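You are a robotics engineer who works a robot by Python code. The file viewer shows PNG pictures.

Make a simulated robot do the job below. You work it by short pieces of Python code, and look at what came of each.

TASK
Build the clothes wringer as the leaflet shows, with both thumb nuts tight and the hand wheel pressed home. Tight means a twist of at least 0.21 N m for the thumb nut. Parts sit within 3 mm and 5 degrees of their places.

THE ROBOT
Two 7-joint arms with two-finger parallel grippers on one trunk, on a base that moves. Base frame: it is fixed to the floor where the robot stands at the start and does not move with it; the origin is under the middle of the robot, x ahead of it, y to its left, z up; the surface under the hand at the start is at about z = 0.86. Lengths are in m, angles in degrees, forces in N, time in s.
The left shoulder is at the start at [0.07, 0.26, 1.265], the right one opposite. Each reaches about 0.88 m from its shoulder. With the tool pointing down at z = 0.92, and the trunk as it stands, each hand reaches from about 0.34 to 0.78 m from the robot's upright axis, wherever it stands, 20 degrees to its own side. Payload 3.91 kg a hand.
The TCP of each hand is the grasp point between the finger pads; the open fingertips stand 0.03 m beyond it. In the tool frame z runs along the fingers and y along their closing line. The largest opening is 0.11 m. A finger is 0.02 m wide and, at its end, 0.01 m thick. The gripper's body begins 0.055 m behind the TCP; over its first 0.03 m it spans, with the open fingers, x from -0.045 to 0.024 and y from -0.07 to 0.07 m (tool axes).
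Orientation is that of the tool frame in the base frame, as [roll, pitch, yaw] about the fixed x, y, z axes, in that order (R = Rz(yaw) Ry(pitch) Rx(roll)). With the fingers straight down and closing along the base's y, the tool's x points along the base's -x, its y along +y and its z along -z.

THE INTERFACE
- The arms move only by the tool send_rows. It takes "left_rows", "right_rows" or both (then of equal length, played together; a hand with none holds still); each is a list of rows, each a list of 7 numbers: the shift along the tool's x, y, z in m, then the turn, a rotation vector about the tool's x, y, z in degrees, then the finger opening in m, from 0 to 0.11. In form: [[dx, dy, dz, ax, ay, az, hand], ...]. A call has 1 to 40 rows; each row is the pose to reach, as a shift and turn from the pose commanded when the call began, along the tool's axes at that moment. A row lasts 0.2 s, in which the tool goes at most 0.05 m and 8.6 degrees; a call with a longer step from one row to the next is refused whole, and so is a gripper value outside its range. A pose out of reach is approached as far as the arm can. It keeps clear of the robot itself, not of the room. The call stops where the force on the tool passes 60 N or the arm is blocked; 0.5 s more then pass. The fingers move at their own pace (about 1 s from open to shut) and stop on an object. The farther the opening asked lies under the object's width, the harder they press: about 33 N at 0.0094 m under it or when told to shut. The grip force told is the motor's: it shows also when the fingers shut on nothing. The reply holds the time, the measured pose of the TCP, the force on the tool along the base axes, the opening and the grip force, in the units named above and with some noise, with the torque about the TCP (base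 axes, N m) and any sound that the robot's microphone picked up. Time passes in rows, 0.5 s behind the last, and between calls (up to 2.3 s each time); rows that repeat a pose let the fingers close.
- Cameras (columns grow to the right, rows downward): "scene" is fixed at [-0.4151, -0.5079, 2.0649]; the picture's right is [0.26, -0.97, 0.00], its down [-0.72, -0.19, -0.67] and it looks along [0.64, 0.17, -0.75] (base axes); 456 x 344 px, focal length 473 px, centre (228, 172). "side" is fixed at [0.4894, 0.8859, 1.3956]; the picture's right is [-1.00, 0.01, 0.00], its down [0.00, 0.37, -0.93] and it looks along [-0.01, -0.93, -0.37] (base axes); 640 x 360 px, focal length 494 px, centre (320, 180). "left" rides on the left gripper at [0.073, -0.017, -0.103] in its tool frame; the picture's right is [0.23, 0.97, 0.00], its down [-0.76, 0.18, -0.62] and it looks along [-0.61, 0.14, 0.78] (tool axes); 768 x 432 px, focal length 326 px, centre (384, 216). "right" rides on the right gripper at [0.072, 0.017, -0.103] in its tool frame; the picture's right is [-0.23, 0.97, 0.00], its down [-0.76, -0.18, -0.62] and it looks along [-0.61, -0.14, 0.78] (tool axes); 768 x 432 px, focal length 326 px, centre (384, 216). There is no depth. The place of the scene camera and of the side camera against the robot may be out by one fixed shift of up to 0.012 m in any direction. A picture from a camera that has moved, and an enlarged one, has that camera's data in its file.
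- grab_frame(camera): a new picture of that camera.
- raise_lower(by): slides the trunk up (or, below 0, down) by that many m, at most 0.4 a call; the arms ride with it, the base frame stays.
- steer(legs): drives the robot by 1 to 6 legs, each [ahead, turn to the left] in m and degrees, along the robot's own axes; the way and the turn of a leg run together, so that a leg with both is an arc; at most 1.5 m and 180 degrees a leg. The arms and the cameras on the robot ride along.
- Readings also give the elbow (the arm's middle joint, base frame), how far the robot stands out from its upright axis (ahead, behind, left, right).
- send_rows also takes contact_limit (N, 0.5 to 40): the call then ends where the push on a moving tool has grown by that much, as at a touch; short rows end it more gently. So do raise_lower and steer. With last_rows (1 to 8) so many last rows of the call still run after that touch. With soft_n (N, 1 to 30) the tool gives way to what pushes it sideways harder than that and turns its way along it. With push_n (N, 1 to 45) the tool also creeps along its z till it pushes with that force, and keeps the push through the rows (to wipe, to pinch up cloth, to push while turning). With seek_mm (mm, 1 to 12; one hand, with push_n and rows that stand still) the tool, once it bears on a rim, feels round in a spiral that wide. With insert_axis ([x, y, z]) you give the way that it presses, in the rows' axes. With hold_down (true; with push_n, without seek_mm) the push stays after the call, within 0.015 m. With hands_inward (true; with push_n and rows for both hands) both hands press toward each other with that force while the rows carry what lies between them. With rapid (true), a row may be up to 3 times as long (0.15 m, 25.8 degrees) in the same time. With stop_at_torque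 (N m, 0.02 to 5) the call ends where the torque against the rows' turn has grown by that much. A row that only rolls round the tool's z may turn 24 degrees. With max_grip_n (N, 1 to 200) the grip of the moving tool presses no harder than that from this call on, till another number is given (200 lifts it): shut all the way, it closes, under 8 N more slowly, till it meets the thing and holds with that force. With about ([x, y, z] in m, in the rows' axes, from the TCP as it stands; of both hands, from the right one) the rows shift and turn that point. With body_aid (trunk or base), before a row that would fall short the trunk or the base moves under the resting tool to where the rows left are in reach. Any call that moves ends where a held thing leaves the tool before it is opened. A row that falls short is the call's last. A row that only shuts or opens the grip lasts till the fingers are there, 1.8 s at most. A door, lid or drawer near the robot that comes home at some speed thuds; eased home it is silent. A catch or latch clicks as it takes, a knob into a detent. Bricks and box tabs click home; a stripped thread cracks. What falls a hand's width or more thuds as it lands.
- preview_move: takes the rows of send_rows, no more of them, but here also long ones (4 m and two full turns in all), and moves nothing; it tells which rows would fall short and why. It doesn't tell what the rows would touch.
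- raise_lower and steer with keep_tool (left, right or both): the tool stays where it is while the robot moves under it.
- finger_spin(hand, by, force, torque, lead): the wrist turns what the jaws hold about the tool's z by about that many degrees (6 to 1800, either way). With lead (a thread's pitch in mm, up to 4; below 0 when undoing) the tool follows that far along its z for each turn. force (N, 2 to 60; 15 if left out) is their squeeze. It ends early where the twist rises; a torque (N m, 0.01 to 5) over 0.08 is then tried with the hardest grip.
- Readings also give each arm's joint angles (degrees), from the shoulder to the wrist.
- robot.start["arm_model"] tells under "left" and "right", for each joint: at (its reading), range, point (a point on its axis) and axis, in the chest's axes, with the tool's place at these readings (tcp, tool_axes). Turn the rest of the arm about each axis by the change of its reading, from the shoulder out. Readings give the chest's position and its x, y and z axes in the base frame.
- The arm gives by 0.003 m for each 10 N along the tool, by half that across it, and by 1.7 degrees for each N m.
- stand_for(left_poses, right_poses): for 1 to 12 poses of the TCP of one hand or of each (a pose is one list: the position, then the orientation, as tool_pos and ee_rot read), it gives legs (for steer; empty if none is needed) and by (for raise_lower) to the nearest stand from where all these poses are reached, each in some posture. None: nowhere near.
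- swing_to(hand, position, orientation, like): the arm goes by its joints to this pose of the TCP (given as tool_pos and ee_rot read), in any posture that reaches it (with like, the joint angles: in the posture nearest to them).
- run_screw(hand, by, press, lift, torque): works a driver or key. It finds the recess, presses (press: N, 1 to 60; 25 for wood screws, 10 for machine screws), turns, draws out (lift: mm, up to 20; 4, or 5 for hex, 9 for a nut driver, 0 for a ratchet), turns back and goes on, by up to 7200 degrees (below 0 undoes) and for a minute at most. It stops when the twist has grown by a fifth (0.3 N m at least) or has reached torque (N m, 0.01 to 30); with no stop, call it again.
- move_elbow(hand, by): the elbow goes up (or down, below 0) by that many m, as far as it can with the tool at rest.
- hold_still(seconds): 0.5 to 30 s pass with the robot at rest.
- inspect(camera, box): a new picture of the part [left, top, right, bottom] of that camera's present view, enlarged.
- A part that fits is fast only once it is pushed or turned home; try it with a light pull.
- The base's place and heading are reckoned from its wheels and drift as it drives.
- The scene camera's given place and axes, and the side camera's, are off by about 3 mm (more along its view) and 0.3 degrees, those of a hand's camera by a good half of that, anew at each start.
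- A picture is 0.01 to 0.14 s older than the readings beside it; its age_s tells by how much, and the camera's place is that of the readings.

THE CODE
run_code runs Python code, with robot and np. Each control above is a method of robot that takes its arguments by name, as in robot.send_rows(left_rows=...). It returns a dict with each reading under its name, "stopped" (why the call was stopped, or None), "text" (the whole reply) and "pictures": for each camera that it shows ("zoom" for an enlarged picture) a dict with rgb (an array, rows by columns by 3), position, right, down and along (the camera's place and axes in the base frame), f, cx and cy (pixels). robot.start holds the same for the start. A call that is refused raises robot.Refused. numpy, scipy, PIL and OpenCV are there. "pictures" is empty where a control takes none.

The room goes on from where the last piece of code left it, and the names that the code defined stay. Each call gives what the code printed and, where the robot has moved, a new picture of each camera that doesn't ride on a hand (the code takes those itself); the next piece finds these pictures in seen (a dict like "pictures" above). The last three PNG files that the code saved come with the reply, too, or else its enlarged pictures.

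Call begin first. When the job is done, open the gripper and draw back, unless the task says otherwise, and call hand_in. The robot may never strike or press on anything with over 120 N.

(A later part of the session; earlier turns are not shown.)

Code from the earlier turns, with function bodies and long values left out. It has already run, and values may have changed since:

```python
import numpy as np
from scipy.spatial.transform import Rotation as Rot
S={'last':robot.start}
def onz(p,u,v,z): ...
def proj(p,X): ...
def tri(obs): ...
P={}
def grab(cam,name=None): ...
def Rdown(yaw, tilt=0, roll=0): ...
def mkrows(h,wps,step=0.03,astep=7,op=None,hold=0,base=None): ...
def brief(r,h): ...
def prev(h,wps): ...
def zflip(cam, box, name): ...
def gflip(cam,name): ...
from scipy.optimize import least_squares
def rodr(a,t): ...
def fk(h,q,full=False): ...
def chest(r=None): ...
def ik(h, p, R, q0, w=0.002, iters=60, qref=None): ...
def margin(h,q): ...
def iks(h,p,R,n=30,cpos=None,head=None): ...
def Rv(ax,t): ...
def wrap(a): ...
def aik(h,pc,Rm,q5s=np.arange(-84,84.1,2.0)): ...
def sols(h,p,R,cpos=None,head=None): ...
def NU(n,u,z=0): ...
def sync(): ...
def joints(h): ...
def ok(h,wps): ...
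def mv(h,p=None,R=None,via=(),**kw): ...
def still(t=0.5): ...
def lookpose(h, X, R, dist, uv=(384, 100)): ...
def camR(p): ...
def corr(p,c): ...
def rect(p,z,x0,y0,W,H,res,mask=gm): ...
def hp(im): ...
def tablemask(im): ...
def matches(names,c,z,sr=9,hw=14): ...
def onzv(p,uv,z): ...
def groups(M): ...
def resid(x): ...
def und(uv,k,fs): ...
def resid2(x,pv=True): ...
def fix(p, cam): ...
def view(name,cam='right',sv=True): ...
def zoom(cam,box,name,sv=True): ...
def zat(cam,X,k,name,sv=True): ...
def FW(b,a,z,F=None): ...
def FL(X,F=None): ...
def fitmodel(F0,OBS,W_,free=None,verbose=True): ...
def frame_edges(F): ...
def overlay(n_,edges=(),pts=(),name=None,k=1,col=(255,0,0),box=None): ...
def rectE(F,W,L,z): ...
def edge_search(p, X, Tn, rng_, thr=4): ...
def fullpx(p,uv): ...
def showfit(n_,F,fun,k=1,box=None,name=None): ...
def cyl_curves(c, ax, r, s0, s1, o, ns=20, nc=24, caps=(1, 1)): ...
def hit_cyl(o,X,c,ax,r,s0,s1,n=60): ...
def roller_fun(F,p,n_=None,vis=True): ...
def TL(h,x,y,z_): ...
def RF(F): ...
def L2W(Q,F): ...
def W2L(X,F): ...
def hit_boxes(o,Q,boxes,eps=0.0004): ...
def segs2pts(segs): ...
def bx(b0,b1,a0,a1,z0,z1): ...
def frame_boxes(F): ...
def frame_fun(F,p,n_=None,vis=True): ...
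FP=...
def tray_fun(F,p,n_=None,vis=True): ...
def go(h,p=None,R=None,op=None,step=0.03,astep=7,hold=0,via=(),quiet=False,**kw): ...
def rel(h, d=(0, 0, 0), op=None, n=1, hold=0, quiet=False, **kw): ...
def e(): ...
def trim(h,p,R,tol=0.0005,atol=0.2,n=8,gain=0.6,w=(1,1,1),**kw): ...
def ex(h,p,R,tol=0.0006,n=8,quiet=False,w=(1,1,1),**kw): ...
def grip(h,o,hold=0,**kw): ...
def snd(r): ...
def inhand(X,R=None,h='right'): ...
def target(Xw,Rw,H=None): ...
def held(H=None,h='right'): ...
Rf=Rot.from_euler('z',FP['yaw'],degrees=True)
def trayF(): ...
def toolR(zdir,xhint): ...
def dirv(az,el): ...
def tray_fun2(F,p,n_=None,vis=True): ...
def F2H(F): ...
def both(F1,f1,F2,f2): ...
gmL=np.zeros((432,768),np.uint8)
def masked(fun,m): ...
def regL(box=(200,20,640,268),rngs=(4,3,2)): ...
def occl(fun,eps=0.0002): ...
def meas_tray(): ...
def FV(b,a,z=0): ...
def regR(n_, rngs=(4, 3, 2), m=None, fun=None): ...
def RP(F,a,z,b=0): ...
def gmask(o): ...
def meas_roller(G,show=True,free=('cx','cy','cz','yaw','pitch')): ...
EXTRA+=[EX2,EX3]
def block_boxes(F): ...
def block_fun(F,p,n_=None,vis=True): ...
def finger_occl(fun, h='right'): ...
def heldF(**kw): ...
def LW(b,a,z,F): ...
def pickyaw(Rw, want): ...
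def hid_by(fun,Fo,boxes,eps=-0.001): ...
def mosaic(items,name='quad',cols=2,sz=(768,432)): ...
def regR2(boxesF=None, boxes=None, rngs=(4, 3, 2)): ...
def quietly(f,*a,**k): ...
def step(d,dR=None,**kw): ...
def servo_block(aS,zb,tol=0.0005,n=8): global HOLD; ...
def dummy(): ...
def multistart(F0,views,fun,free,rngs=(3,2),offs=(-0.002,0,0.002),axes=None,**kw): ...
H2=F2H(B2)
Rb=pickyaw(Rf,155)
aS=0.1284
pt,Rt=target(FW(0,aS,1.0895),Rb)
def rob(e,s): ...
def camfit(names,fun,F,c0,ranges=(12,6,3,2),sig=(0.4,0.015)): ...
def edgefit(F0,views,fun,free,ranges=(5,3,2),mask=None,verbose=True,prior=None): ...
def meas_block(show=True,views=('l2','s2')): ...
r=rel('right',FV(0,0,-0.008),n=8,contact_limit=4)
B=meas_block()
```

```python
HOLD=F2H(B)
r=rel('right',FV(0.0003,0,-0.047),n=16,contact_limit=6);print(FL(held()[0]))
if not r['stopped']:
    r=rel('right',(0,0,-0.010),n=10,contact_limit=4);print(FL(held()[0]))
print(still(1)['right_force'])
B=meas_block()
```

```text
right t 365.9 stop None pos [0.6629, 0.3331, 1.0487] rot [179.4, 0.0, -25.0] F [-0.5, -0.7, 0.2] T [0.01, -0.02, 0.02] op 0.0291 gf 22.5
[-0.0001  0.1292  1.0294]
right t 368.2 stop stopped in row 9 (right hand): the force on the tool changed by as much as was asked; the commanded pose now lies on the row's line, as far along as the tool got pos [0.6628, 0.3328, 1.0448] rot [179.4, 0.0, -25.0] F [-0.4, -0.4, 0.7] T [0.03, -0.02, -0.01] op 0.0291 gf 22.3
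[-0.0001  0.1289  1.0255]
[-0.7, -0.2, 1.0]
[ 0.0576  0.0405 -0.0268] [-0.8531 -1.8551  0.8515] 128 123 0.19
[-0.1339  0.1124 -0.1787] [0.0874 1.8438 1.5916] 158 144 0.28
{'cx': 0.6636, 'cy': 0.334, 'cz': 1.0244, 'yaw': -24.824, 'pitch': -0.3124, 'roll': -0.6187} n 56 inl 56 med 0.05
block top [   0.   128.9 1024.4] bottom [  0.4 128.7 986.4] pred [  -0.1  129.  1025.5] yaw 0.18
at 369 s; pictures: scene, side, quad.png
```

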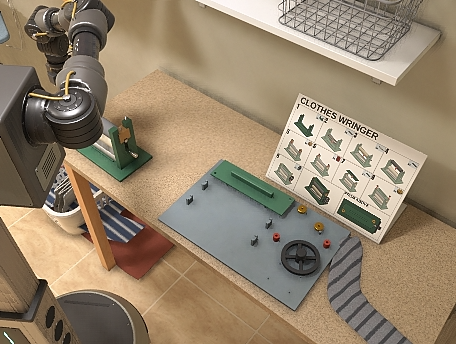

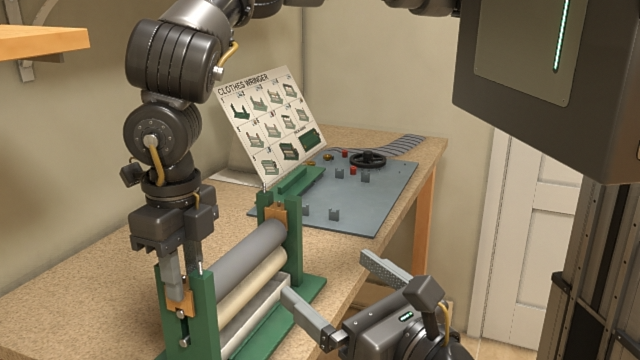

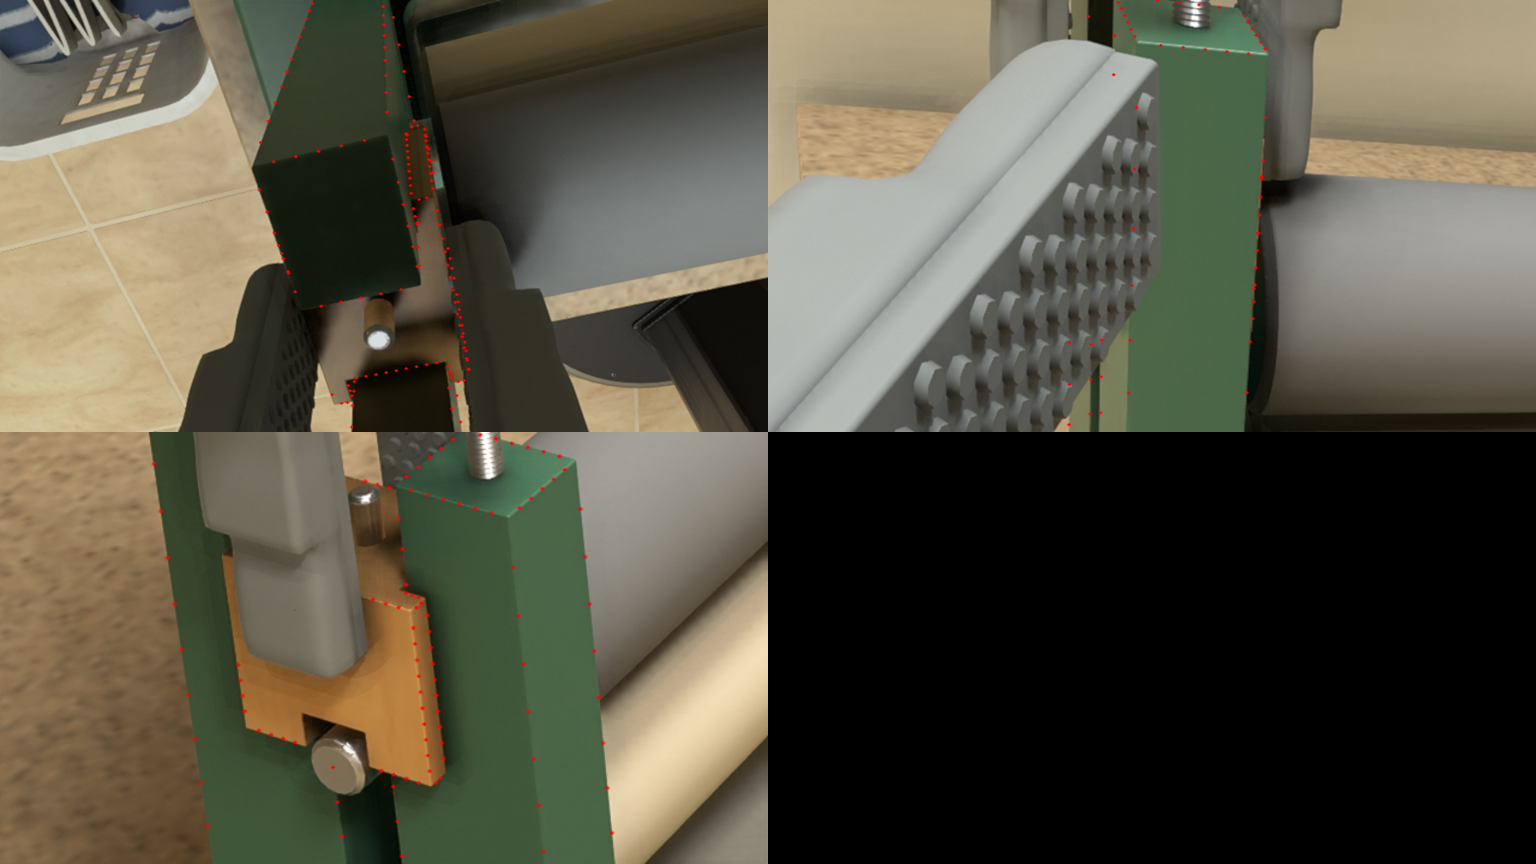

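```python
r=grip('right',0.042,hold=2);snd(r)
r=rel('right',(0,0,0.04),n=5,contact_limit=5)
r=rel('right',(0,0,0.05),n=3)
still();zat('right',FW(0,aS,1.02),3,'q0')
EXTRA.append(bx(-0.021,0.021,aS-0.015,aS+0.015,0.986,1.024))
r=mv('right',[0.58,-0.05,1.13]);
r=mv('right',[0.385,-0.445,0.97],Rdown(155),op=0.06,via=[([0.55,-0.17,1.05],None),([0.44,-0.35,1.02],None)]);still();print(joints('right'))
zat('right',[0.382,-0.446,0.88],4,'q1')
r=mv('right',[0.385,-0.445,0.97],Rdown(65));still()
zat('right',[0.382,-0.446,0.88],4,'q2');
```

```text
right t 370.1 stop None pos [0.6629, 0.3331, 1.0446] rot [179.4, 0.0, -25.0] F [-0.1, -0.2, 0.0] T [0.0, 0.01, 0.02] op 0.0424 gf 0.2
  >> right joints allow a turn about the tool's z of: [160.0, -210.0]
right t 372.1 stop None pos [0.6632, 0.3335, 1.0855] rot [179.4, -0.1, -25.1] F [0.4, 0.6, 0.2] T [-0.02, 0.03, -0.01] op 0.0424 gf 0.1
right t 373.2 stop None pos [0.6637, 0.3328, 1.135] rot [179.4, 0.0, -25.0] F [0.0, 0.3, -0.1] T [0.04, 0.0, -0.01] op 0.0424 gf 0.1
right t 377.0 stop None pos [0.5809, -0.0508, 1.1262] rot [179.7, 0.0, -25.1] F [0.5, -0.4, -0.1] T [0.02, -0.02, 0.04] op 0.0424 gf 0.2
right t 381.3 stop None pos [0.3852, -0.4463, 0.9719] rot [179.7, 0.0, -25.1] F [-0.4, 0.0, 0.2] T [0.05, 0.02, 0.02] op 0.0604 gf 0.1
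[  89.5  107.2 -122.1   88.5  -57.5    0.6  -74. ]
right t 384.8 stop None pos [0.386, -0.4438, 0.9687] rot [-179.9, 0.2, -114.7] F [0.0, 0.7, -0.4] T [0.02, 0.04, 0.0] op 0.0604 gf 0.1
at 385 s; pictures: scene, side, q0.png, q1.png, q2.png
```

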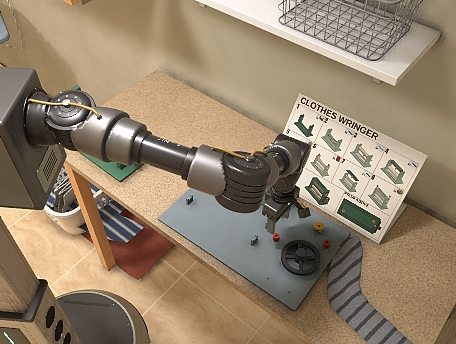

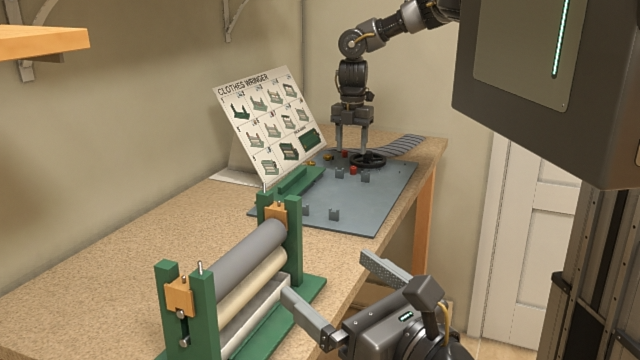

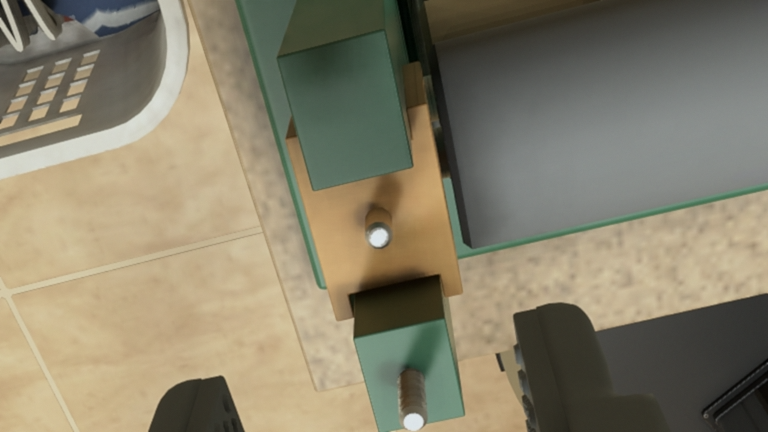

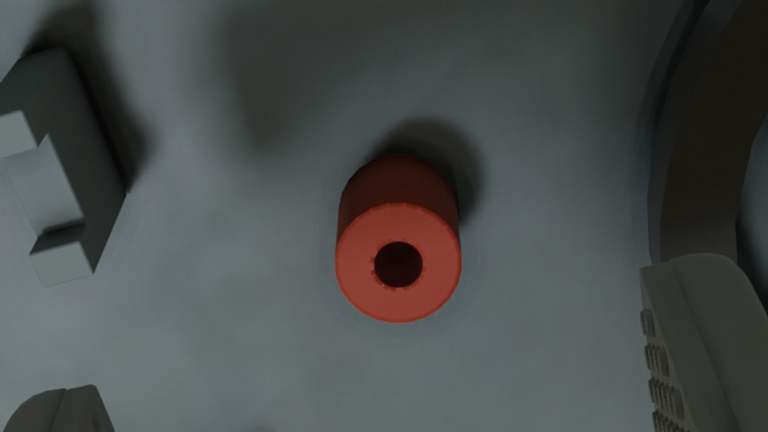

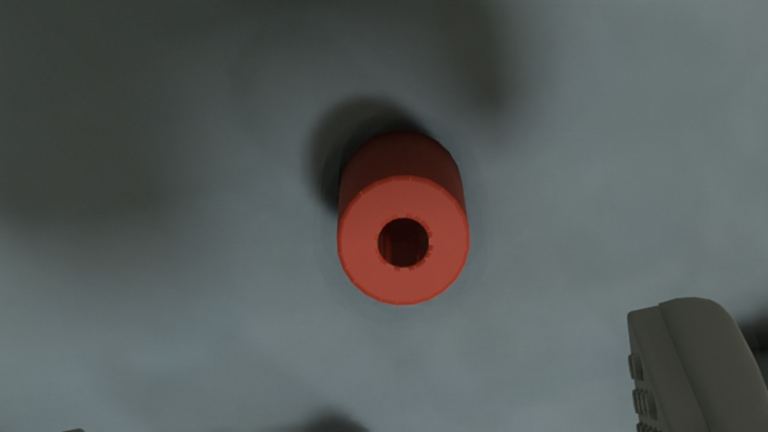

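```python
def tube_fun(F,p,n_=None,vis=True):
    ax=RF({**F,'yaw':0}).apply([0,0,1]);c=np.array([F['cx'],F['cy'],F['cz']]);o=p['position']
    A=cyl_curves(c,ax,F['R'],-F['H'],0,o,10,40)
    if F.get('r',0)>0:
        B=cyl_curves(c,ax,F['r'],-F['H'],0,o,0,24,(0,1));B=(B[0],B[1],B[2]&((o-c)@ax>0))
        return np.vstack([A[0],B[0]]),np.vstack([A[1],B[1]]),np.r_[A[2],B[2]]
    return A
X,e=tri([(P['q1'],398.5,264),(P['q2'],403,242)]);print(X,e)
SP=dict(cx=X[0],cy=X[1],cz=X[2],R=0.0095,r=0.0037,H=0.022,pitch=0,roll=0)
SP=edgefit(SP,['q1','q2'],tube_fun,['cx','cy','cz','R','r','H'],(4,3,2))
mosaic([('q1',SP,tube_fun),('q2',SP,tube_fun)])
for n_ in('q1','q2'):edgefit(SP,[n_],tube_fun,['cx','cy','R','r','H'],(3,2))
```

```text
[ 0.3791 -0.4462  0.8945] [0.0005, 0.0005]
{'cx': 0.3788, 'cy': -0.4464, 'cz': 0.8935, 'R': 0.0093, 'r': 0.0036, 'H': 0.0198} n 166 inl 126 med 0.14
{'cx': 0.3788, 'cy': -0.4465, 'R': 0.0093, 'r': 0.0036, 'H': 0.0197} n 98 inl 95 med 0.08
{'cx': 0.3793, 'cy': -0.4453, 'R': 0.0093, 'r': 0.0036, 'H': 0.0198} n 100 inl 97 med 0.08
at 385 s; pictures: quad.png
```

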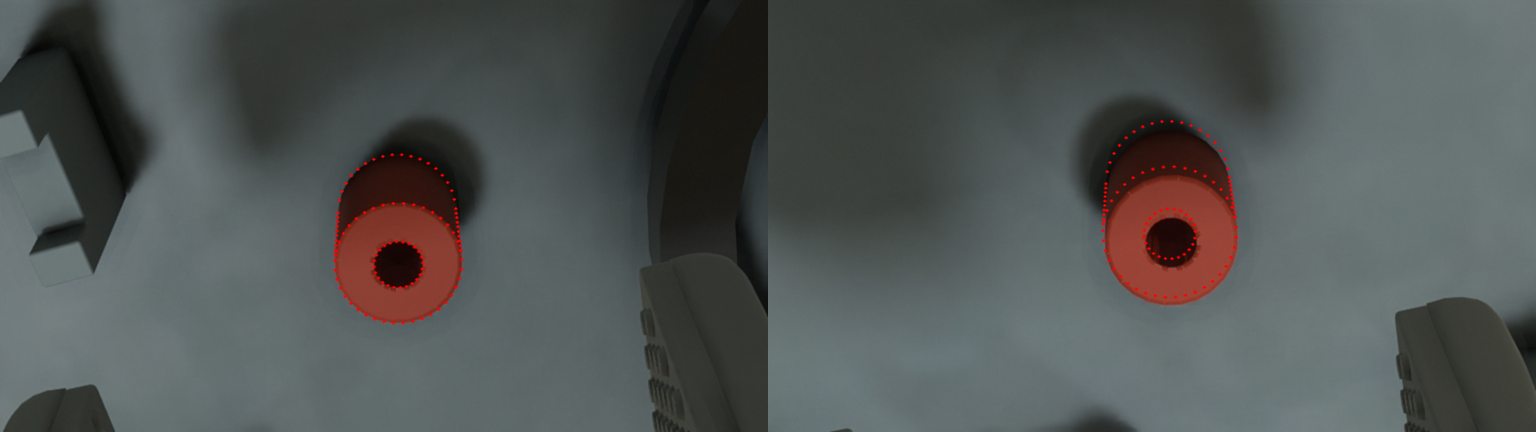

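```python
def pick_tube(SP,yaw,dz,opn,gn=15,name='p3'):
    Rg=Rdown(yaw)
    ex('right',[SP['cx'],SP['cy'],SP['cz']+0.048],Rg,op=opn,n=2)
    zat('right',[SP['cx'],SP['cy'],SP['cz']-0.005],4,name,False)
    S1=multistart(SP,[name],finger_occl(tube_fun),['cx','cy'],offs=(-0.0015,0,0.0015))
    r=ex('right',[S1['cx'],S1['cy'],SP['cz']+dz],Rg,contact_limit=5,step=0.01,n=4);assert not r['stopped']
    zat('right',[SP['cx'],SP['cy'],SP['cz']-0.005],4,name+'b',False)
    S2=multistart(S1,[name+'b'],finger_occl(tube_fun),['cx','cy'],offs=(-0.0015,0,0.0015))
    print('in tool axes',inhand([S2['cx'],S2['cy'],S2['cz']])[0])
    return S1,S2
SP.update(cx=0.379,cy=-0.446,cz=0.892,R=0.0094,r=0.0036,H=0.0205)
S1,S2=pick_tube(SP,65,0.016,0.036)
mosaic([('p3',S1,finger_occl(tube_fun)),('p3b',S2,finger_occl(tube_fun))])
```

```text
right t 387.5 stop None pos [0.3781, -0.4466, 0.9394] rot [-179.9, -0.1, -115.1] F [-0.5, 0.1, 0.8] T [-0.01, -0.03, 0.0] op 0.0366 gf 0.0
   err mm [-0.9 -0.6 -0.6]
{'cx': 0.381, 'cy': -0.4452} n 100 inl 96 med 0.14
right t 392.1 stop None pos [0.3791, -0.4436, 0.9075] rot [-179.8, -0.1, -114.7] F [0.4, -1.3, 0.0] T [0.01, -0.04, -0.03] op 0.0366 gf 0.0
   err mm [-1.87  1.63 -0.5 ]
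{'cx': 0.3798, 'cy': -0.4444} n 92 inl 91 med 0.23
in tool axes [ 0.0004 -0.0009  0.0185]
at 392 s; pictures: scene, side, quad.png
```

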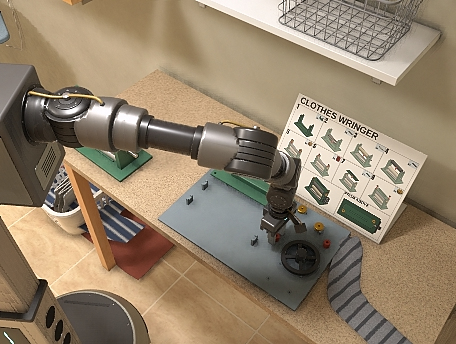

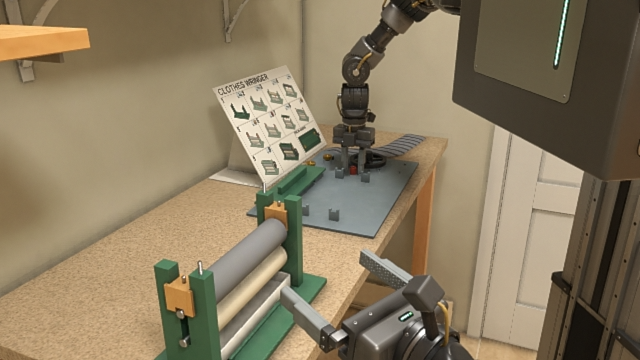

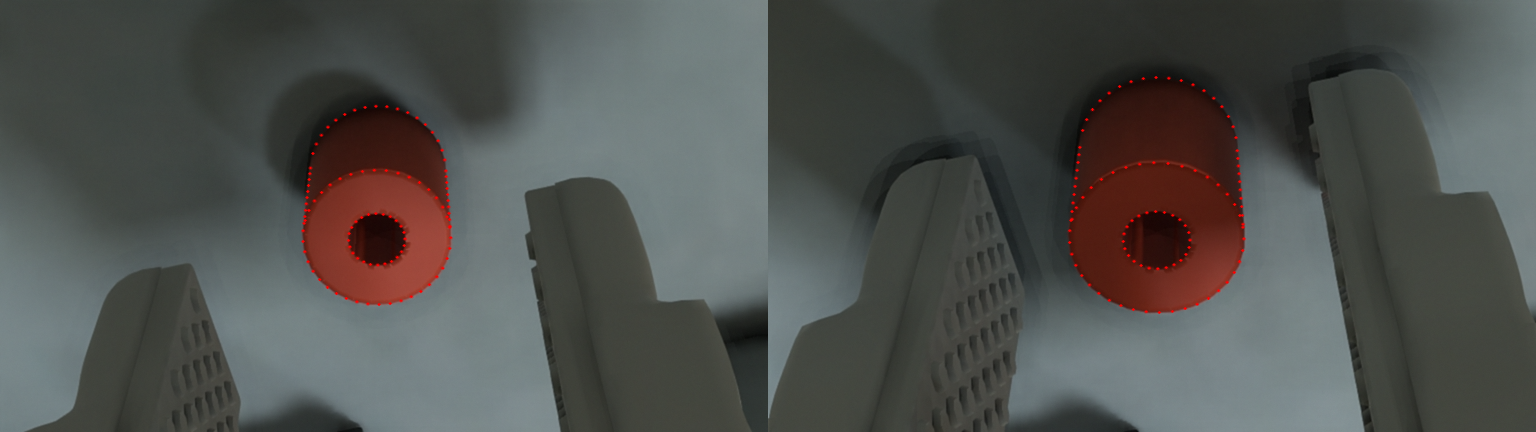

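```python
def lift_meas(S2,gn=15,free=('cx','cy','cz','pitch','roll')):
    global HOLD
    r=grip('right',0.0,hold=1,max_grip_n=gn);snd(r)
    HOLD=inhand([S2['cx'],S2['cy'],S2['cz']],Rot.identity());HOLD[0][1]=0;print(HOLD[0])
    r=rel('right',(0,0,0.025),n=5,contact_limit=8)
    r=rel('right',(0,0,0.075),n=4);snd(r);still()
    T0=heldT(S2);zat('right',held()[0]-[0,0,0.005],4,'p4',False)
    T1=multistart(T0,['p4'],finger_occl(tube_fun),list(free),offs=(-0.0015,0,0.0015),prior=dict(pitch=1,roll=1));showfit('p4',T1,finger_occl(tube_fun))
    HOLD=F2H({**T1,'yaw':0});print(HOLD[0],HOLD[1].apply([0,0,1]));return T1
def heldT(G):
    X,R=held();ax=R.apply([0,0,1])
    return dict(cx=X[0],cy=X[1],cz=X[2],pitch=np.degrees(-np.arcsin(ax[1])),roll=np.degrees(np.arctan2(ax[0],ax[2])),R=G['R'],r=G['r'],H=G['H'])
T1=lift_meas(S2)
```

```text
right t 393.9 stop None pos [0.3787, -0.4439, 0.9074] rot [-179.8, 0.0, -114.7] F [-0.3, -0.7, -0.3] T [0.0, 0.03, -0.01] op 0.0184 gf 12.4
  >> right joints allow a turn about the tool's z of: [150.0, -200.0]
[0.     0.     0.0184]
right t 395.3 stop None pos [0.3826, -0.4442, 0.9336] rot [-179.9, -0.1, -114.8] F [-0.2, 0.2, -0.2] T [-0.02, 0.01, -0.04] op 0.0184 gf 12.5
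right t 396.7 stop None pos [0.3821, -0.4457, 1.0089] rot [-179.9, -0.2, -114.8] F [-0.8, -0.7, -0.4] T [0.01, -0.01, 0.0] op 0.0184 gf 12.6
  >> right joints allow a turn about the tool's z of: [160.0, -200.0]
{'cx': 0.3812, 'cy': -0.4465, 'cz': 0.9909, 'pitch': -0.2201, 'roll': -0.2416} n 77 inl 74 med 0.11
[0.0012 0.0003 0.018 ] [ 0.0018  0.0037 -1.    ]
at 397 s; pictures: scene, side, p4o.png
```

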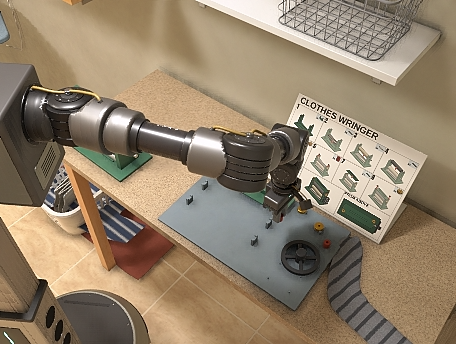

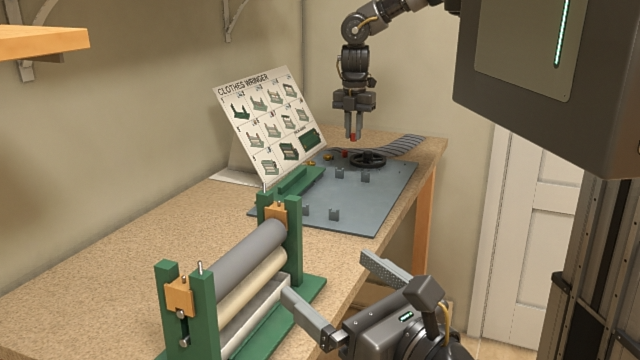

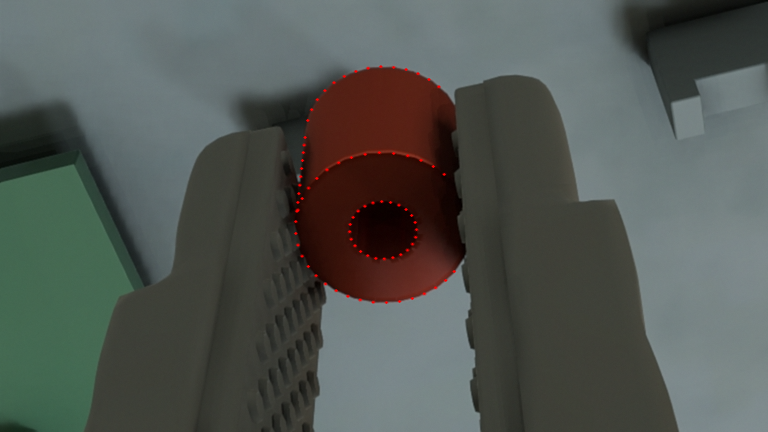

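```python
Rt=Rdown(155)
def tpos(X,Rt):return np.array(X)-Rt.apply(HOLD[0])
aS=0.1284
r=mv('right',[0.58,-0.05,1.125],Rt,via=[([0.45,-0.35,1.03],Rdown(100)),([0.55,-0.17,1.06],Rt)]);snd(r)
r=mv('right',tpos(FW(0,aS,1.105),Rt),Rt);print(joints('right'))
ex('right',tpos(FW(0,aS,1.073),Rt),Rt,n=2,step=0.01,contact_limit=3)
def noextra(fun):
    def fn(F,p,n_=None,vis=True):
        X,T,V=fun(F,p,n_,vis)
        if vis:V=V&~hit_boxes(W2L(p['position'],FP),W2L(X,FP),frame_boxes(FP)+EXTRA[:3],0.0002)
        return X,T,V
    return fn
def tube_boxes(T):return [bx(-T['R'],T['R'],-T['R'],T['R'],-T['H'],0)]
def meas_tube(G,show=True,views=('rz','l2','s2'),ms=False,kz=6):
    T0=heldT(G);X=held()[0]-[0,0,0.015]
    c=regR2({**T0,'yaw':0},tube_boxes(T0));regL()
    zat('left',X,kz,'l2',False);zat('side',X,6,'s2',False)
    fn=occl(finger_occl(tube_fun))
    def fn2(F,p,n_=None,vis=True):return (masked(fn,gmL) if n_=='l2' else fn)(F,p,n_,vis)
    T=(multistart if ms else edgefit)(T0,list(views),fn2,['cx','cy','cz','pitch','roll'],(6,3,2),prior=dict(pitch=0.3,roll=0.3))
    T['yaw']=0
    print('top',np.round(FL(L2W([0,0,0],T))*1000,1),'bottom',np.round(FL(L2W([0,0,-T['H']],T))*1000,1),'pred',np.round(FL(held()[0])*1000,1))
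    S['fn2']=fn2
    if show:mosaic([(n_,T,both(T,lambda F_,p,n_=n_:fn2(F_,p,n_),FP,S['ffun'])) for n_ in('rz','l2','s2')])
    return T
T=meas_tube(SP,False)
def fit_seated(aS,T):
    X=FW(0,aS,1.0243);B0=dict(cx=X[0],cy=X[1],cz=X[2],yaw=FP['yaw'],pitch=0,roll=0)
    fn=hid_by(noextra(finger_occl(block_fun)),T,tube_boxes(T))
    def fn2(F,p,n_=None,vis=True):return (masked(fn,gmL) if n_=='l2' else fn)(F,p,n_,vis)
    B=edgefit(B0,['rz','l2','s2'],fn2,['cx','cy','cz','yaw'],(4,3,2),prior=dict(yaw=1,cz=0.0005))
    print('block',np.round(FL(L2W([0,0,0],B))*1000,2));S['fnb']=fn2;return B
BLf=fit_seated(aS,T)
mosaic([(n_,T,both(T,lambda F_,p,n_=n_:S['fn2'](F_,p,n_),BLf,lambda F_,p,n_=n_:S['fnb'](F_,p,n_))) for n_ in('rz','l2','s2')])
```

```text
right t 402.1 stop None pos [0.5792, -0.0484, 1.126] rot [-179.9, 0.2, -25.1] F [-0.3, 0.5, 0.7] T [-0.03, -0.02, 0.0] op 0.0184 gf 12.7
  >> right joints allow a turn about the tool's z of: [160.0, -180.0]
right t 405.6 stop None pos [0.6615, 0.3327, 1.1226] rot [-179.7, 0.0, -25.1] F [-0.5, 0.0, -0.3] T [0.04, 0.0, 0.02] op 0.0184 gf 12.7
[ 101.8   -4.5 -112.4   73.4  -70.6   17.6   23.4]
right t 409.2 stop None pos [0.6616, 0.3338, 1.0907] rot [180.0, 0.0, -24.9] F [0.5, 0.4, -0.6] T [0.04, -0.01, 0.0] op 0.0184 gf 12.7
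   err mm [-0.8  -0.51 -0.31]
[ 0.0611 -0.0822 -0.1208] [-2.0478  0.0555  1.6056] 103 91 0.23
[-0.1298  0.1015 -0.1964] [0.2125 1.9159 1.5714] 154 142 0.3
{'cx': 0.6633, 'cy': 0.3349, 'cz': 1.0722, 'pitch': 0.1711, 'roll': -0.018} n 186 inl 154 med 0.18
top [  -0.6  129.6 1072.2] bottom [  -0.6  129.6 1051.7] pred [  -0.5  127.6 1072.7]
{'cx': 0.6638, 'cy': 0.334, 'cz': 1.0245, 'yaw': -24.6443} n 87 inl 71 med 0.12
block [   0.23  128.96 1024.48]
at 409 s; pictures: scene, side, quad.png
```

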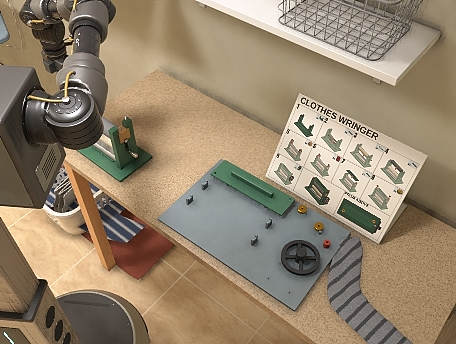

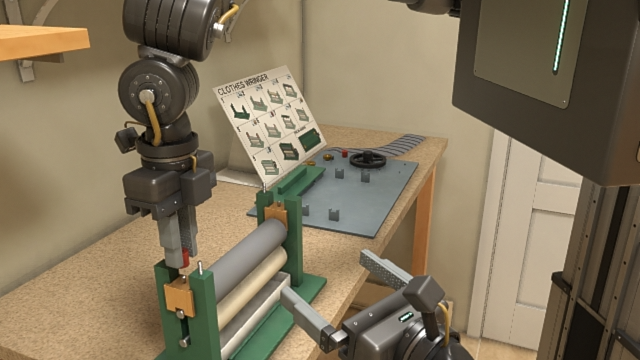

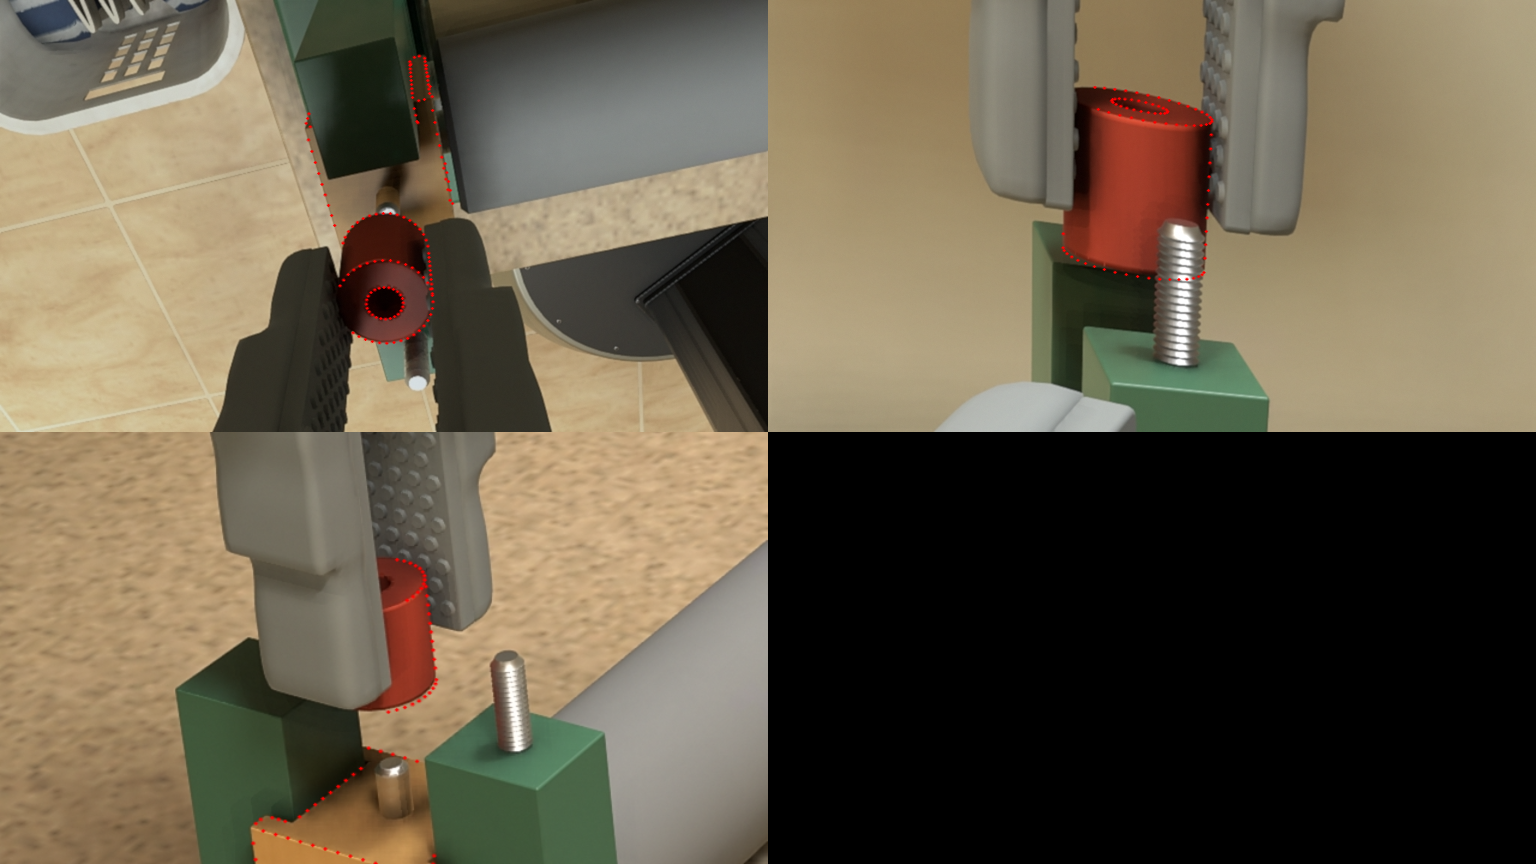

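```python
SP['H']=0.020
def servo_tube(G,tgt,tol=0.0004,n=10,ztol=0.0012,**kw):
    global HOLD
    for i in range(n):
        T=quietly(meas_tube,G,False,**kw);HOLD=F2H(T);e=np.array(tgt)-FL(L2W([0,0,-T['H']],T))
        print(i,'err',np.round(e*1000,2),'F',S['last']['right_force'])
        if np.abs(e[:2]).max()<tol and abs(e[2])<ztol:break
        e[2]*=1.0 if abs(e[2])>0.004 else (0.6 if abs(e[2])>0.0008 else 0)
        r=step(FV(*e)*0.7,contact_limit=3)
        if r['stopped']:print(r['stopped'])
    return T
HOLD=F2H(T)
pin=FL(L2W([0,0,0.0095],BLf));print(pin)
T=servo_tube(SP,[pin[0],pin[1],1.0365])
r=rel('right',FV(0,0,-0.016),n=16,contact_limit=3);print(FL(held()[0]))
T=meas_tube(SP)
```

```text
[0.0002 0.129  1.034 ]
0 err [  0.78  -0.65 -15.7 ] F [0.5, 0.4, -0.6]
1 err [-0.37  0.16 -4.62] F [0.0, 0.0, 0.5]
2 err [-0.18  0.05 -1.57] F [-0.2, 0.4, -0.3]
3 err [ 0.63  0.21 -1.51] F [0.9, -1.0, -0.3]
4 err [ 0.51  0.03 -1.38] F [0.0, 0.1, 0.8]
5 err [ 0.35 -0.26 -0.08] F [0.7, -0.4, -0.8]
right t 416.0 stop stopped in row 14 (right hand): the force on the tool changed by as much as was asked; the commanded pose now lies on the row's line, as far along as the tool got pos [0.6619, 0.335, 1.0631] rot [180.0, 0.0, -24.9] F [0.1, -0.4, 0.6] T [0.0, -0.02, 0.01] op 0.0184 gf 12.2
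[-0.0018  0.1301  1.0453]
[ 0.0217 -0.0375 -0.0387] [-1.0883 -0.1649  1.3652] 122 114 0.2
[-0.1429  0.1606 -0.1528] [-0.2296  1.7386  1.787 ] 157 142 0.32
{'cx': 0.6642, 'cy': 0.3348, 'cz': 1.0448, 'pitch': -0.2412, 'roll': -0.4112} n 133 inl 107 med 0.18
top [   0.2  129.9 1044.8] bottom [   0.4  129.9 1024.8] pred [  -1.8  130.1 1045.3]
at 416 s; pictures: scene, side, quad.png
```

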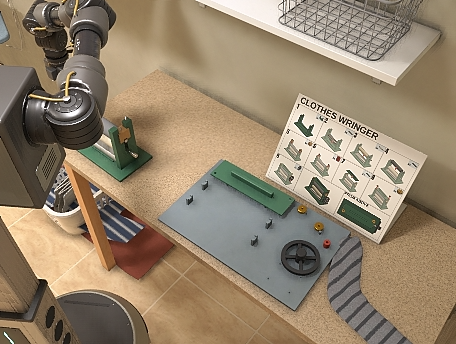

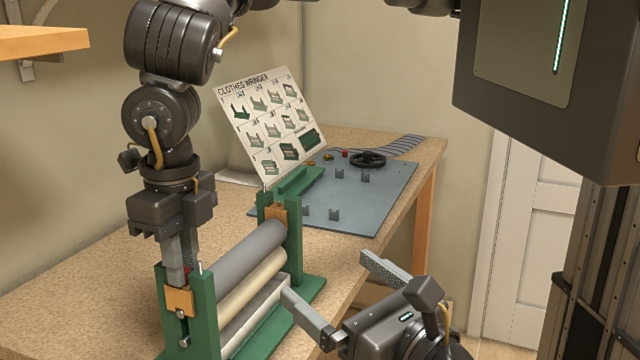

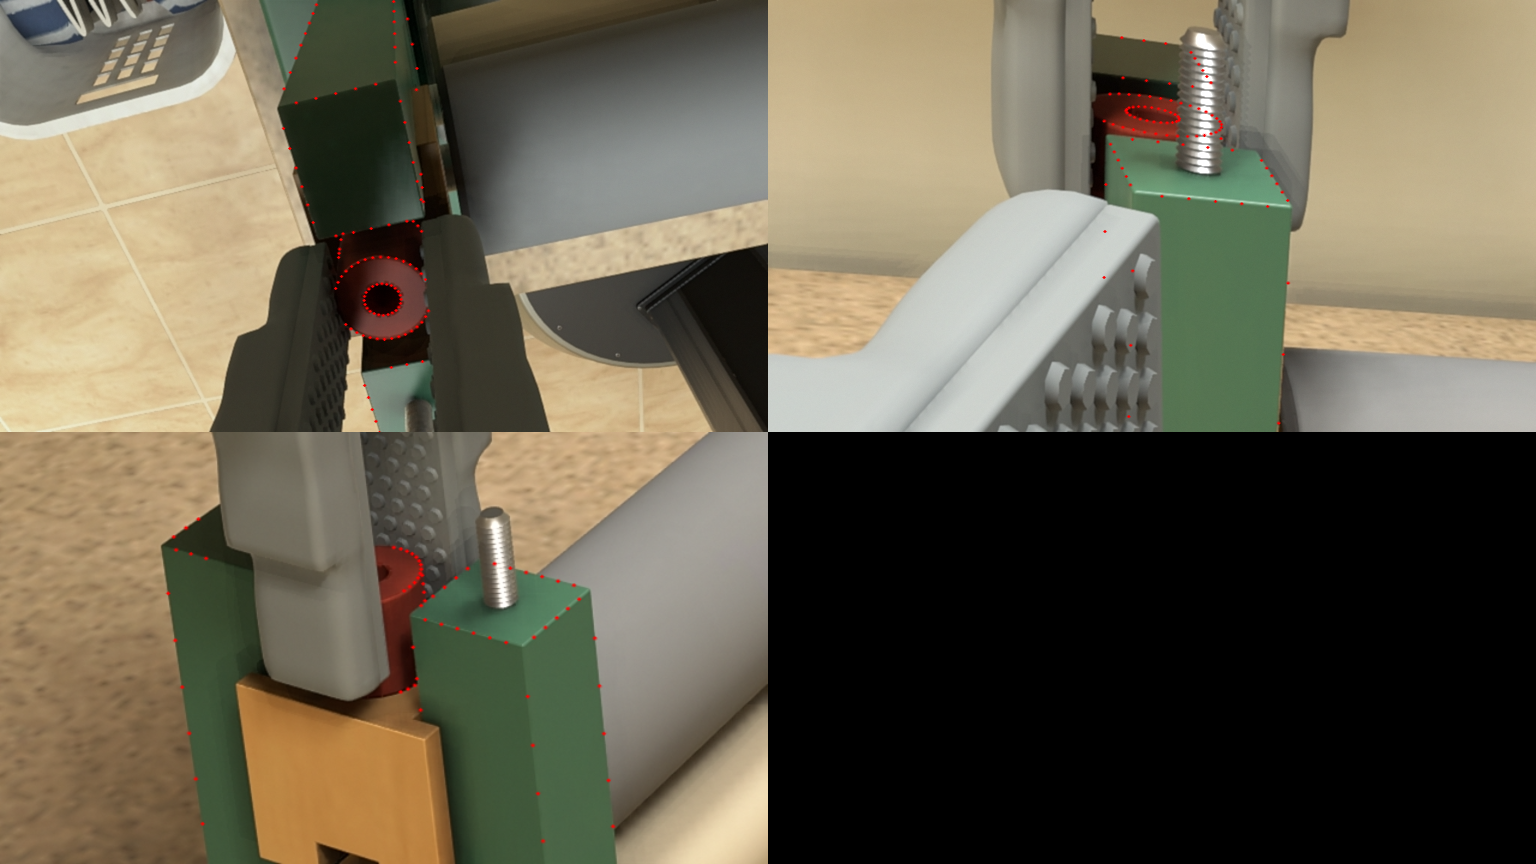

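```python
r=grip('right',0.032,hold=2);snd(r)
r=rel('right',(0,0,0.03),n=5,contact_limit=5)
r=rel('right',(0,0,0.035),n=3)
still();zat('side',FW(0,aS,1.03),6,'q0')
r=mv('right',[0.58,-0.05,1.125]);
r=mv('right',[0.396,-0.592,0.965],Rdown(65),op=0.06,via=[([0.55,-0.17,1.05],None),([0.44,-0.35,1.02],Rdown(110)),([0.41,-0.50,0.99],Rdown(65))]);still();print(joints('right'))
view('q1');zat('right',[0.396,-0.592,0.88],4,'q2');
```

```text
right t 417.2 stop None pos [0.662, 0.3353, 1.0629] rot [180.0, 0.0, -24.9] F [-0.2, 0.3, 0.4] T [-0.01, -0.02, 0.02] op 0.0322 gf 0.0
  >> right joints allow a turn about the tool's z of: [160.0, -210.0]
right t 418.8 stop None pos [0.6626, 0.3344, 1.0939] rot [180.0, 0.0, -24.9] F [0.8, -0.2, 0.8] T [0.03, -0.01, -0.02] op 0.0322 gf 0.0
right t 419.9 stop None pos [0.6621, 0.3342, 1.1302] rot [180.0, 0.0, -24.9] F [-0.4, 1.0, 0.0] T [0.0, -0.01, 0.0] op 0.0322 gf 0.1
right t 424.5 stop None pos [0.5789, -0.0494, 1.1236] rot [180.0, 0.0, -24.9] F [0.2, 0.5, -0.7] T [0.01, -0.02, 0.01] op 0.0322 gf 0.1
right t 430.5 stop None pos [0.3962, -0.595, 0.967] rot [-179.8, 0.0, -114.9] F [-0.1, -0.7, 0.2] T [-0.01, 0.0, 0.01] op 0.0603 gf 0.0
[  76.4   86.7 -147.6   43.9  -25.7   42.    19.6]
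at 431 s; pictures: scene, side, q0.png, q1.png, q2.png
```

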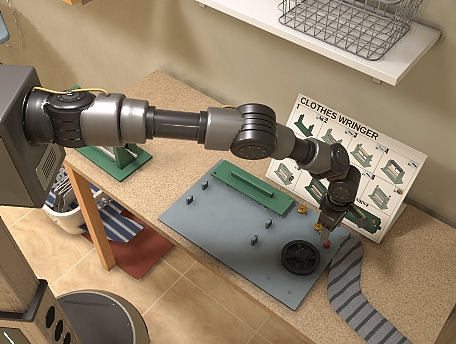

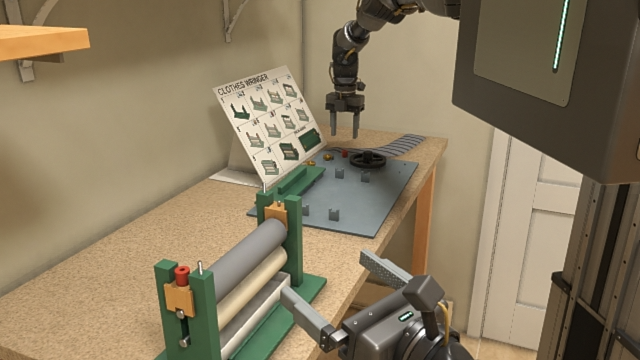

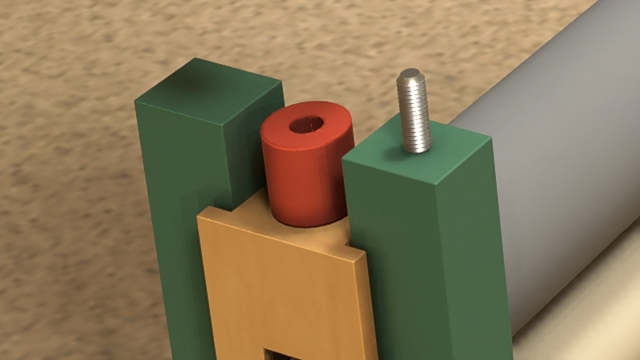

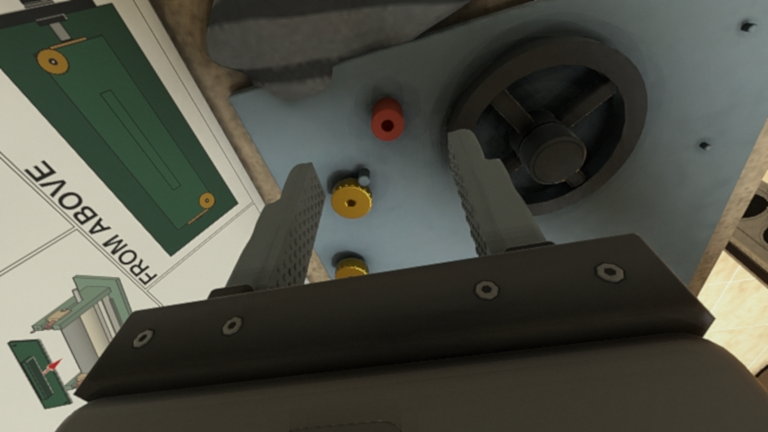

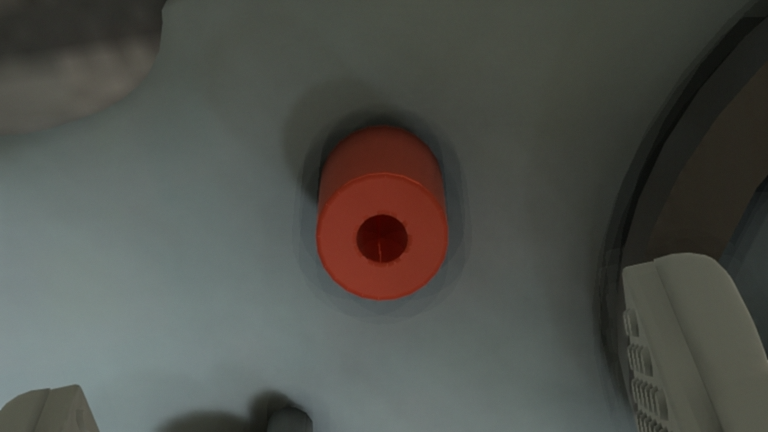

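```python
X=onz(P['q2'],382,238,0.891);SB=dict(SP);SB.update(cx=X[0],cy=X[1],cz=0.891)
SB=edgefit(SB,['q2'],tube_fun,['cx','cy','cz'],(4,3,2))
SB['cz']=0.891;SB=edgefit(SB,['q2'],tube_fun,['cx','cy'],(4,3,2))
S1,S2=pick_tube(SB,65,0.0165,0.032);print(joints('right'))
mosaic([('p3',S1,finger_occl(tube_fun)),('p3b',S2,finger_occl(tube_fun))])
```

```text
{'cx': 0.3953, 'cy': -0.5936, 'cz': 0.8933} n 102 inl 101 med 0.11
{'cx': 0.3958, 'cy': -0.5929} n 102 inl 100 med 0.3
right t 433.4 stop None pos [0.3968, -0.5921, 0.9378] rot [179.8, -0.1, -115.0] F [0.5, 0.4, 0.5] T [-0.03, 0.01, 0.01] op 0.0322 gf 0.0
   err mm [ 0.96  0.81 -1.2 ]
{'cx': 0.3941, 'cy': -0.5942} n 102 inl 101 med 0.12
right t 438.1 stop None pos [0.3936, -0.5952, 0.9072] rot [-179.8, 0.3, -115.0] F [0.7, -1.0, 0.5] T [0.0, -0.04, -0.03] op 0.0322 gf 0.1
   err mm [-0.51 -1.02 -0.3 ]
{'cx': 0.3944, 'cy': -0.5951} n 102 inl 101 med 0.23
in tool axes [-0.0004 -0.0006  0.0132]
[  30.7   76.9 -126.7   30.3    8.4   48.2   48.6]
at 438 s; pictures: scene, side, quad.png
```

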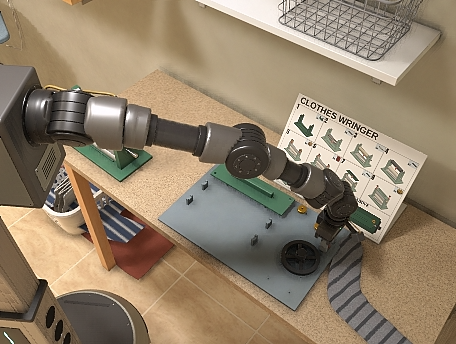

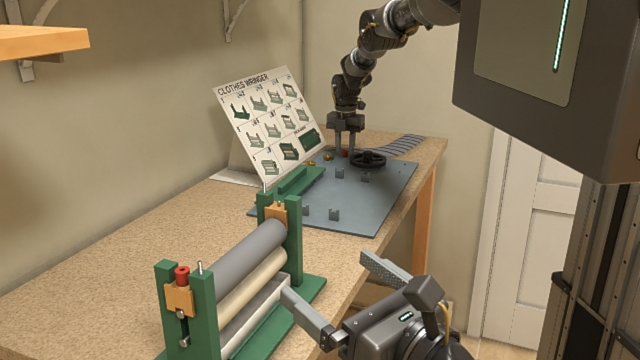

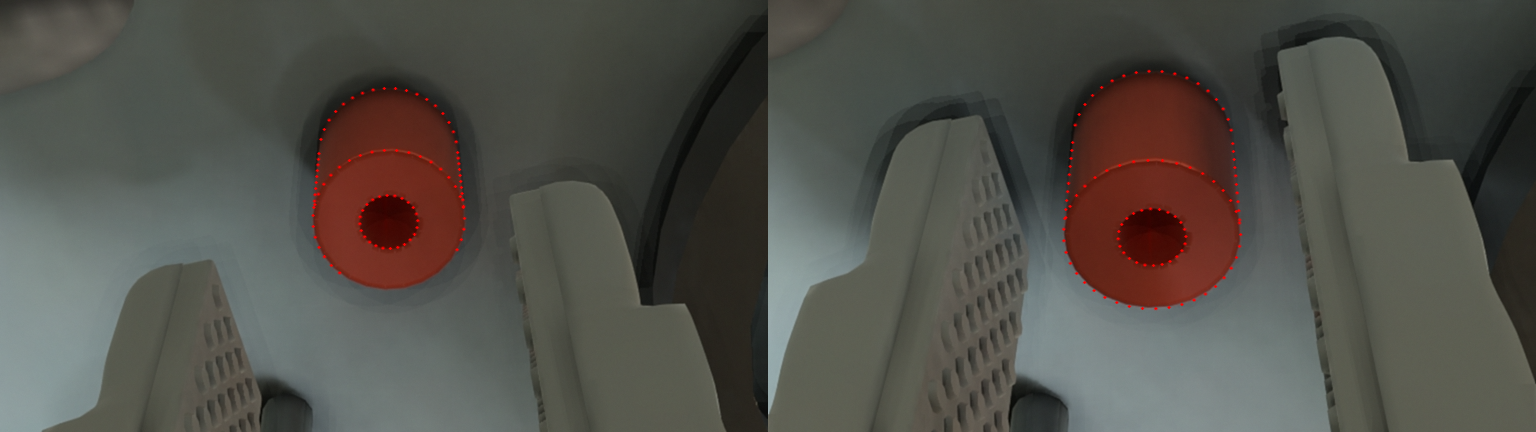

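```python
T1=lift_meas(S2);print(joints('right'))
Rt=Rdown(155);aS=-0.1284
r=mv('right',[0.58,-0.05,1.125],Rt,via=[([0.42,-0.48,1.02],Rdown(65)),([0.45,-0.35,1.03],Rdown(100)),([0.55,-0.17,1.06],Rt)]);snd(r)
r=mv('right',tpos(FW(0,aS,1.105),Rt),Rt);print(joints('right'))
ex('right',tpos(FW(0,aS,1.073),Rt),Rt,n=2,step=0.01,contact_limit=3)
T=meas_tube(SP,False);HOLD=F2H(T)
BRf=fit_seated(aS,T)
mosaic([(n_,T,both(T,lambda F_,p,n_=n_:S['fn2'](F_,p,n_),BRf,lambda F_,p,n_=n_:S['fnb'](F_,p,n_))) for n_ in('rz','l2','s2')])
```

```text
right t 439.7 stop None pos [0.3939, -0.5955, 0.9077] rot [-179.9, 0.4, -115.0] F [0.3, 0.2, 0.6] T [0.0, 0.03, 0.02] op 0.0179 gf 12.9
  >> right joints allow a turn about the tool's z of: [160.0, -240.0]
[-0.0005  0.      0.0137]
right t 441.3 stop None pos [0.3931, -0.5953, 0.932] rot [-179.9, 0.4, -114.9] F [0.0, 0.2, -0.2] T [-0.01, -0.03, -0.02] op 0.0179 gf 12.9
right t 442.5 stop None pos [0.394, -0.5946, 1.0093] rot [-179.9, 0.3, -115.1] F [0.7, 0.5, 0.0] T [0.03, -0.01, 0.01] op 0.0179 gf 12.5
  >> right joints allow a turn about the tool's z of: [170.0, -170.0]
{'cx': 0.3962, 'cy': -0.5947, 'cz': 0.993, 'pitch': -0.4606, 'roll': -0.3964} n 66 inl 63 med 0.1
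[-0.0006 -0.0012  0.0157] [-0.0096  0.0079 -0.9999]
[  72.7   89.8 -125.1   39.9  -50.    37.7   -1.2]
right t 447.8 stop None pos [0.58, -0.0486, 1.1233] rot [179.9, -0.1, -25.1] F [0.3, 0.0, 0.0] T [-0.01, -0.04, -0.01] op 0.0179 gf 13.5
  >> right joints allow a turn about the tool's z of: [160.0, -180.0]
right t 449.6 stop None pos [0.5552, 0.0999, 1.1213] rot [-179.8, 0.2, -25.1] F [0.6, -0.4, 0.1] T [0.02, -0.03, 0.0] op 0.0179 gf 12.8
[ 106.8   31.6 -114.6  128.7  -68.8    1.7   39. ]
right t 452.5 stop None pos [0.5553, 0.1003, 1.0897] rot [179.8, 0.0, -25.0] F [-0.3, 0.4, 0.2] T [0.01, -0.02, 0.02] op 0.0179 gf 13.2
   err mm [0.42 0.79 1.04]
[-0.0016 -0.0179  0.0411] [-1.1796 -1.2779  1.0681] 154 146 0.2
[-0.1596  0.0405 -0.1826] [0.6618 1.7576 1.4342] 160 145 0.28
{'cx': 0.5538, 'cy': 0.1008, 'cz': 1.0713, 'pitch': -0.0646, 'roll': -0.639} n 163 inl 145 med 0.07
top [  -1.  -128.9 1071.3] bottom [  -0.7 -128.8 1051.3] pred [   0.  -127.6 1074. ]
{'cx': 0.5545, 'cy': 0.1016, 'cz': 1.0246, 'yaw': -24.7562} n 147 inl 125 med 0.11
block [  -0.63 -127.87 1024.62]
at 453 s; pictures: scene, side, p4o.png, quad.png
```

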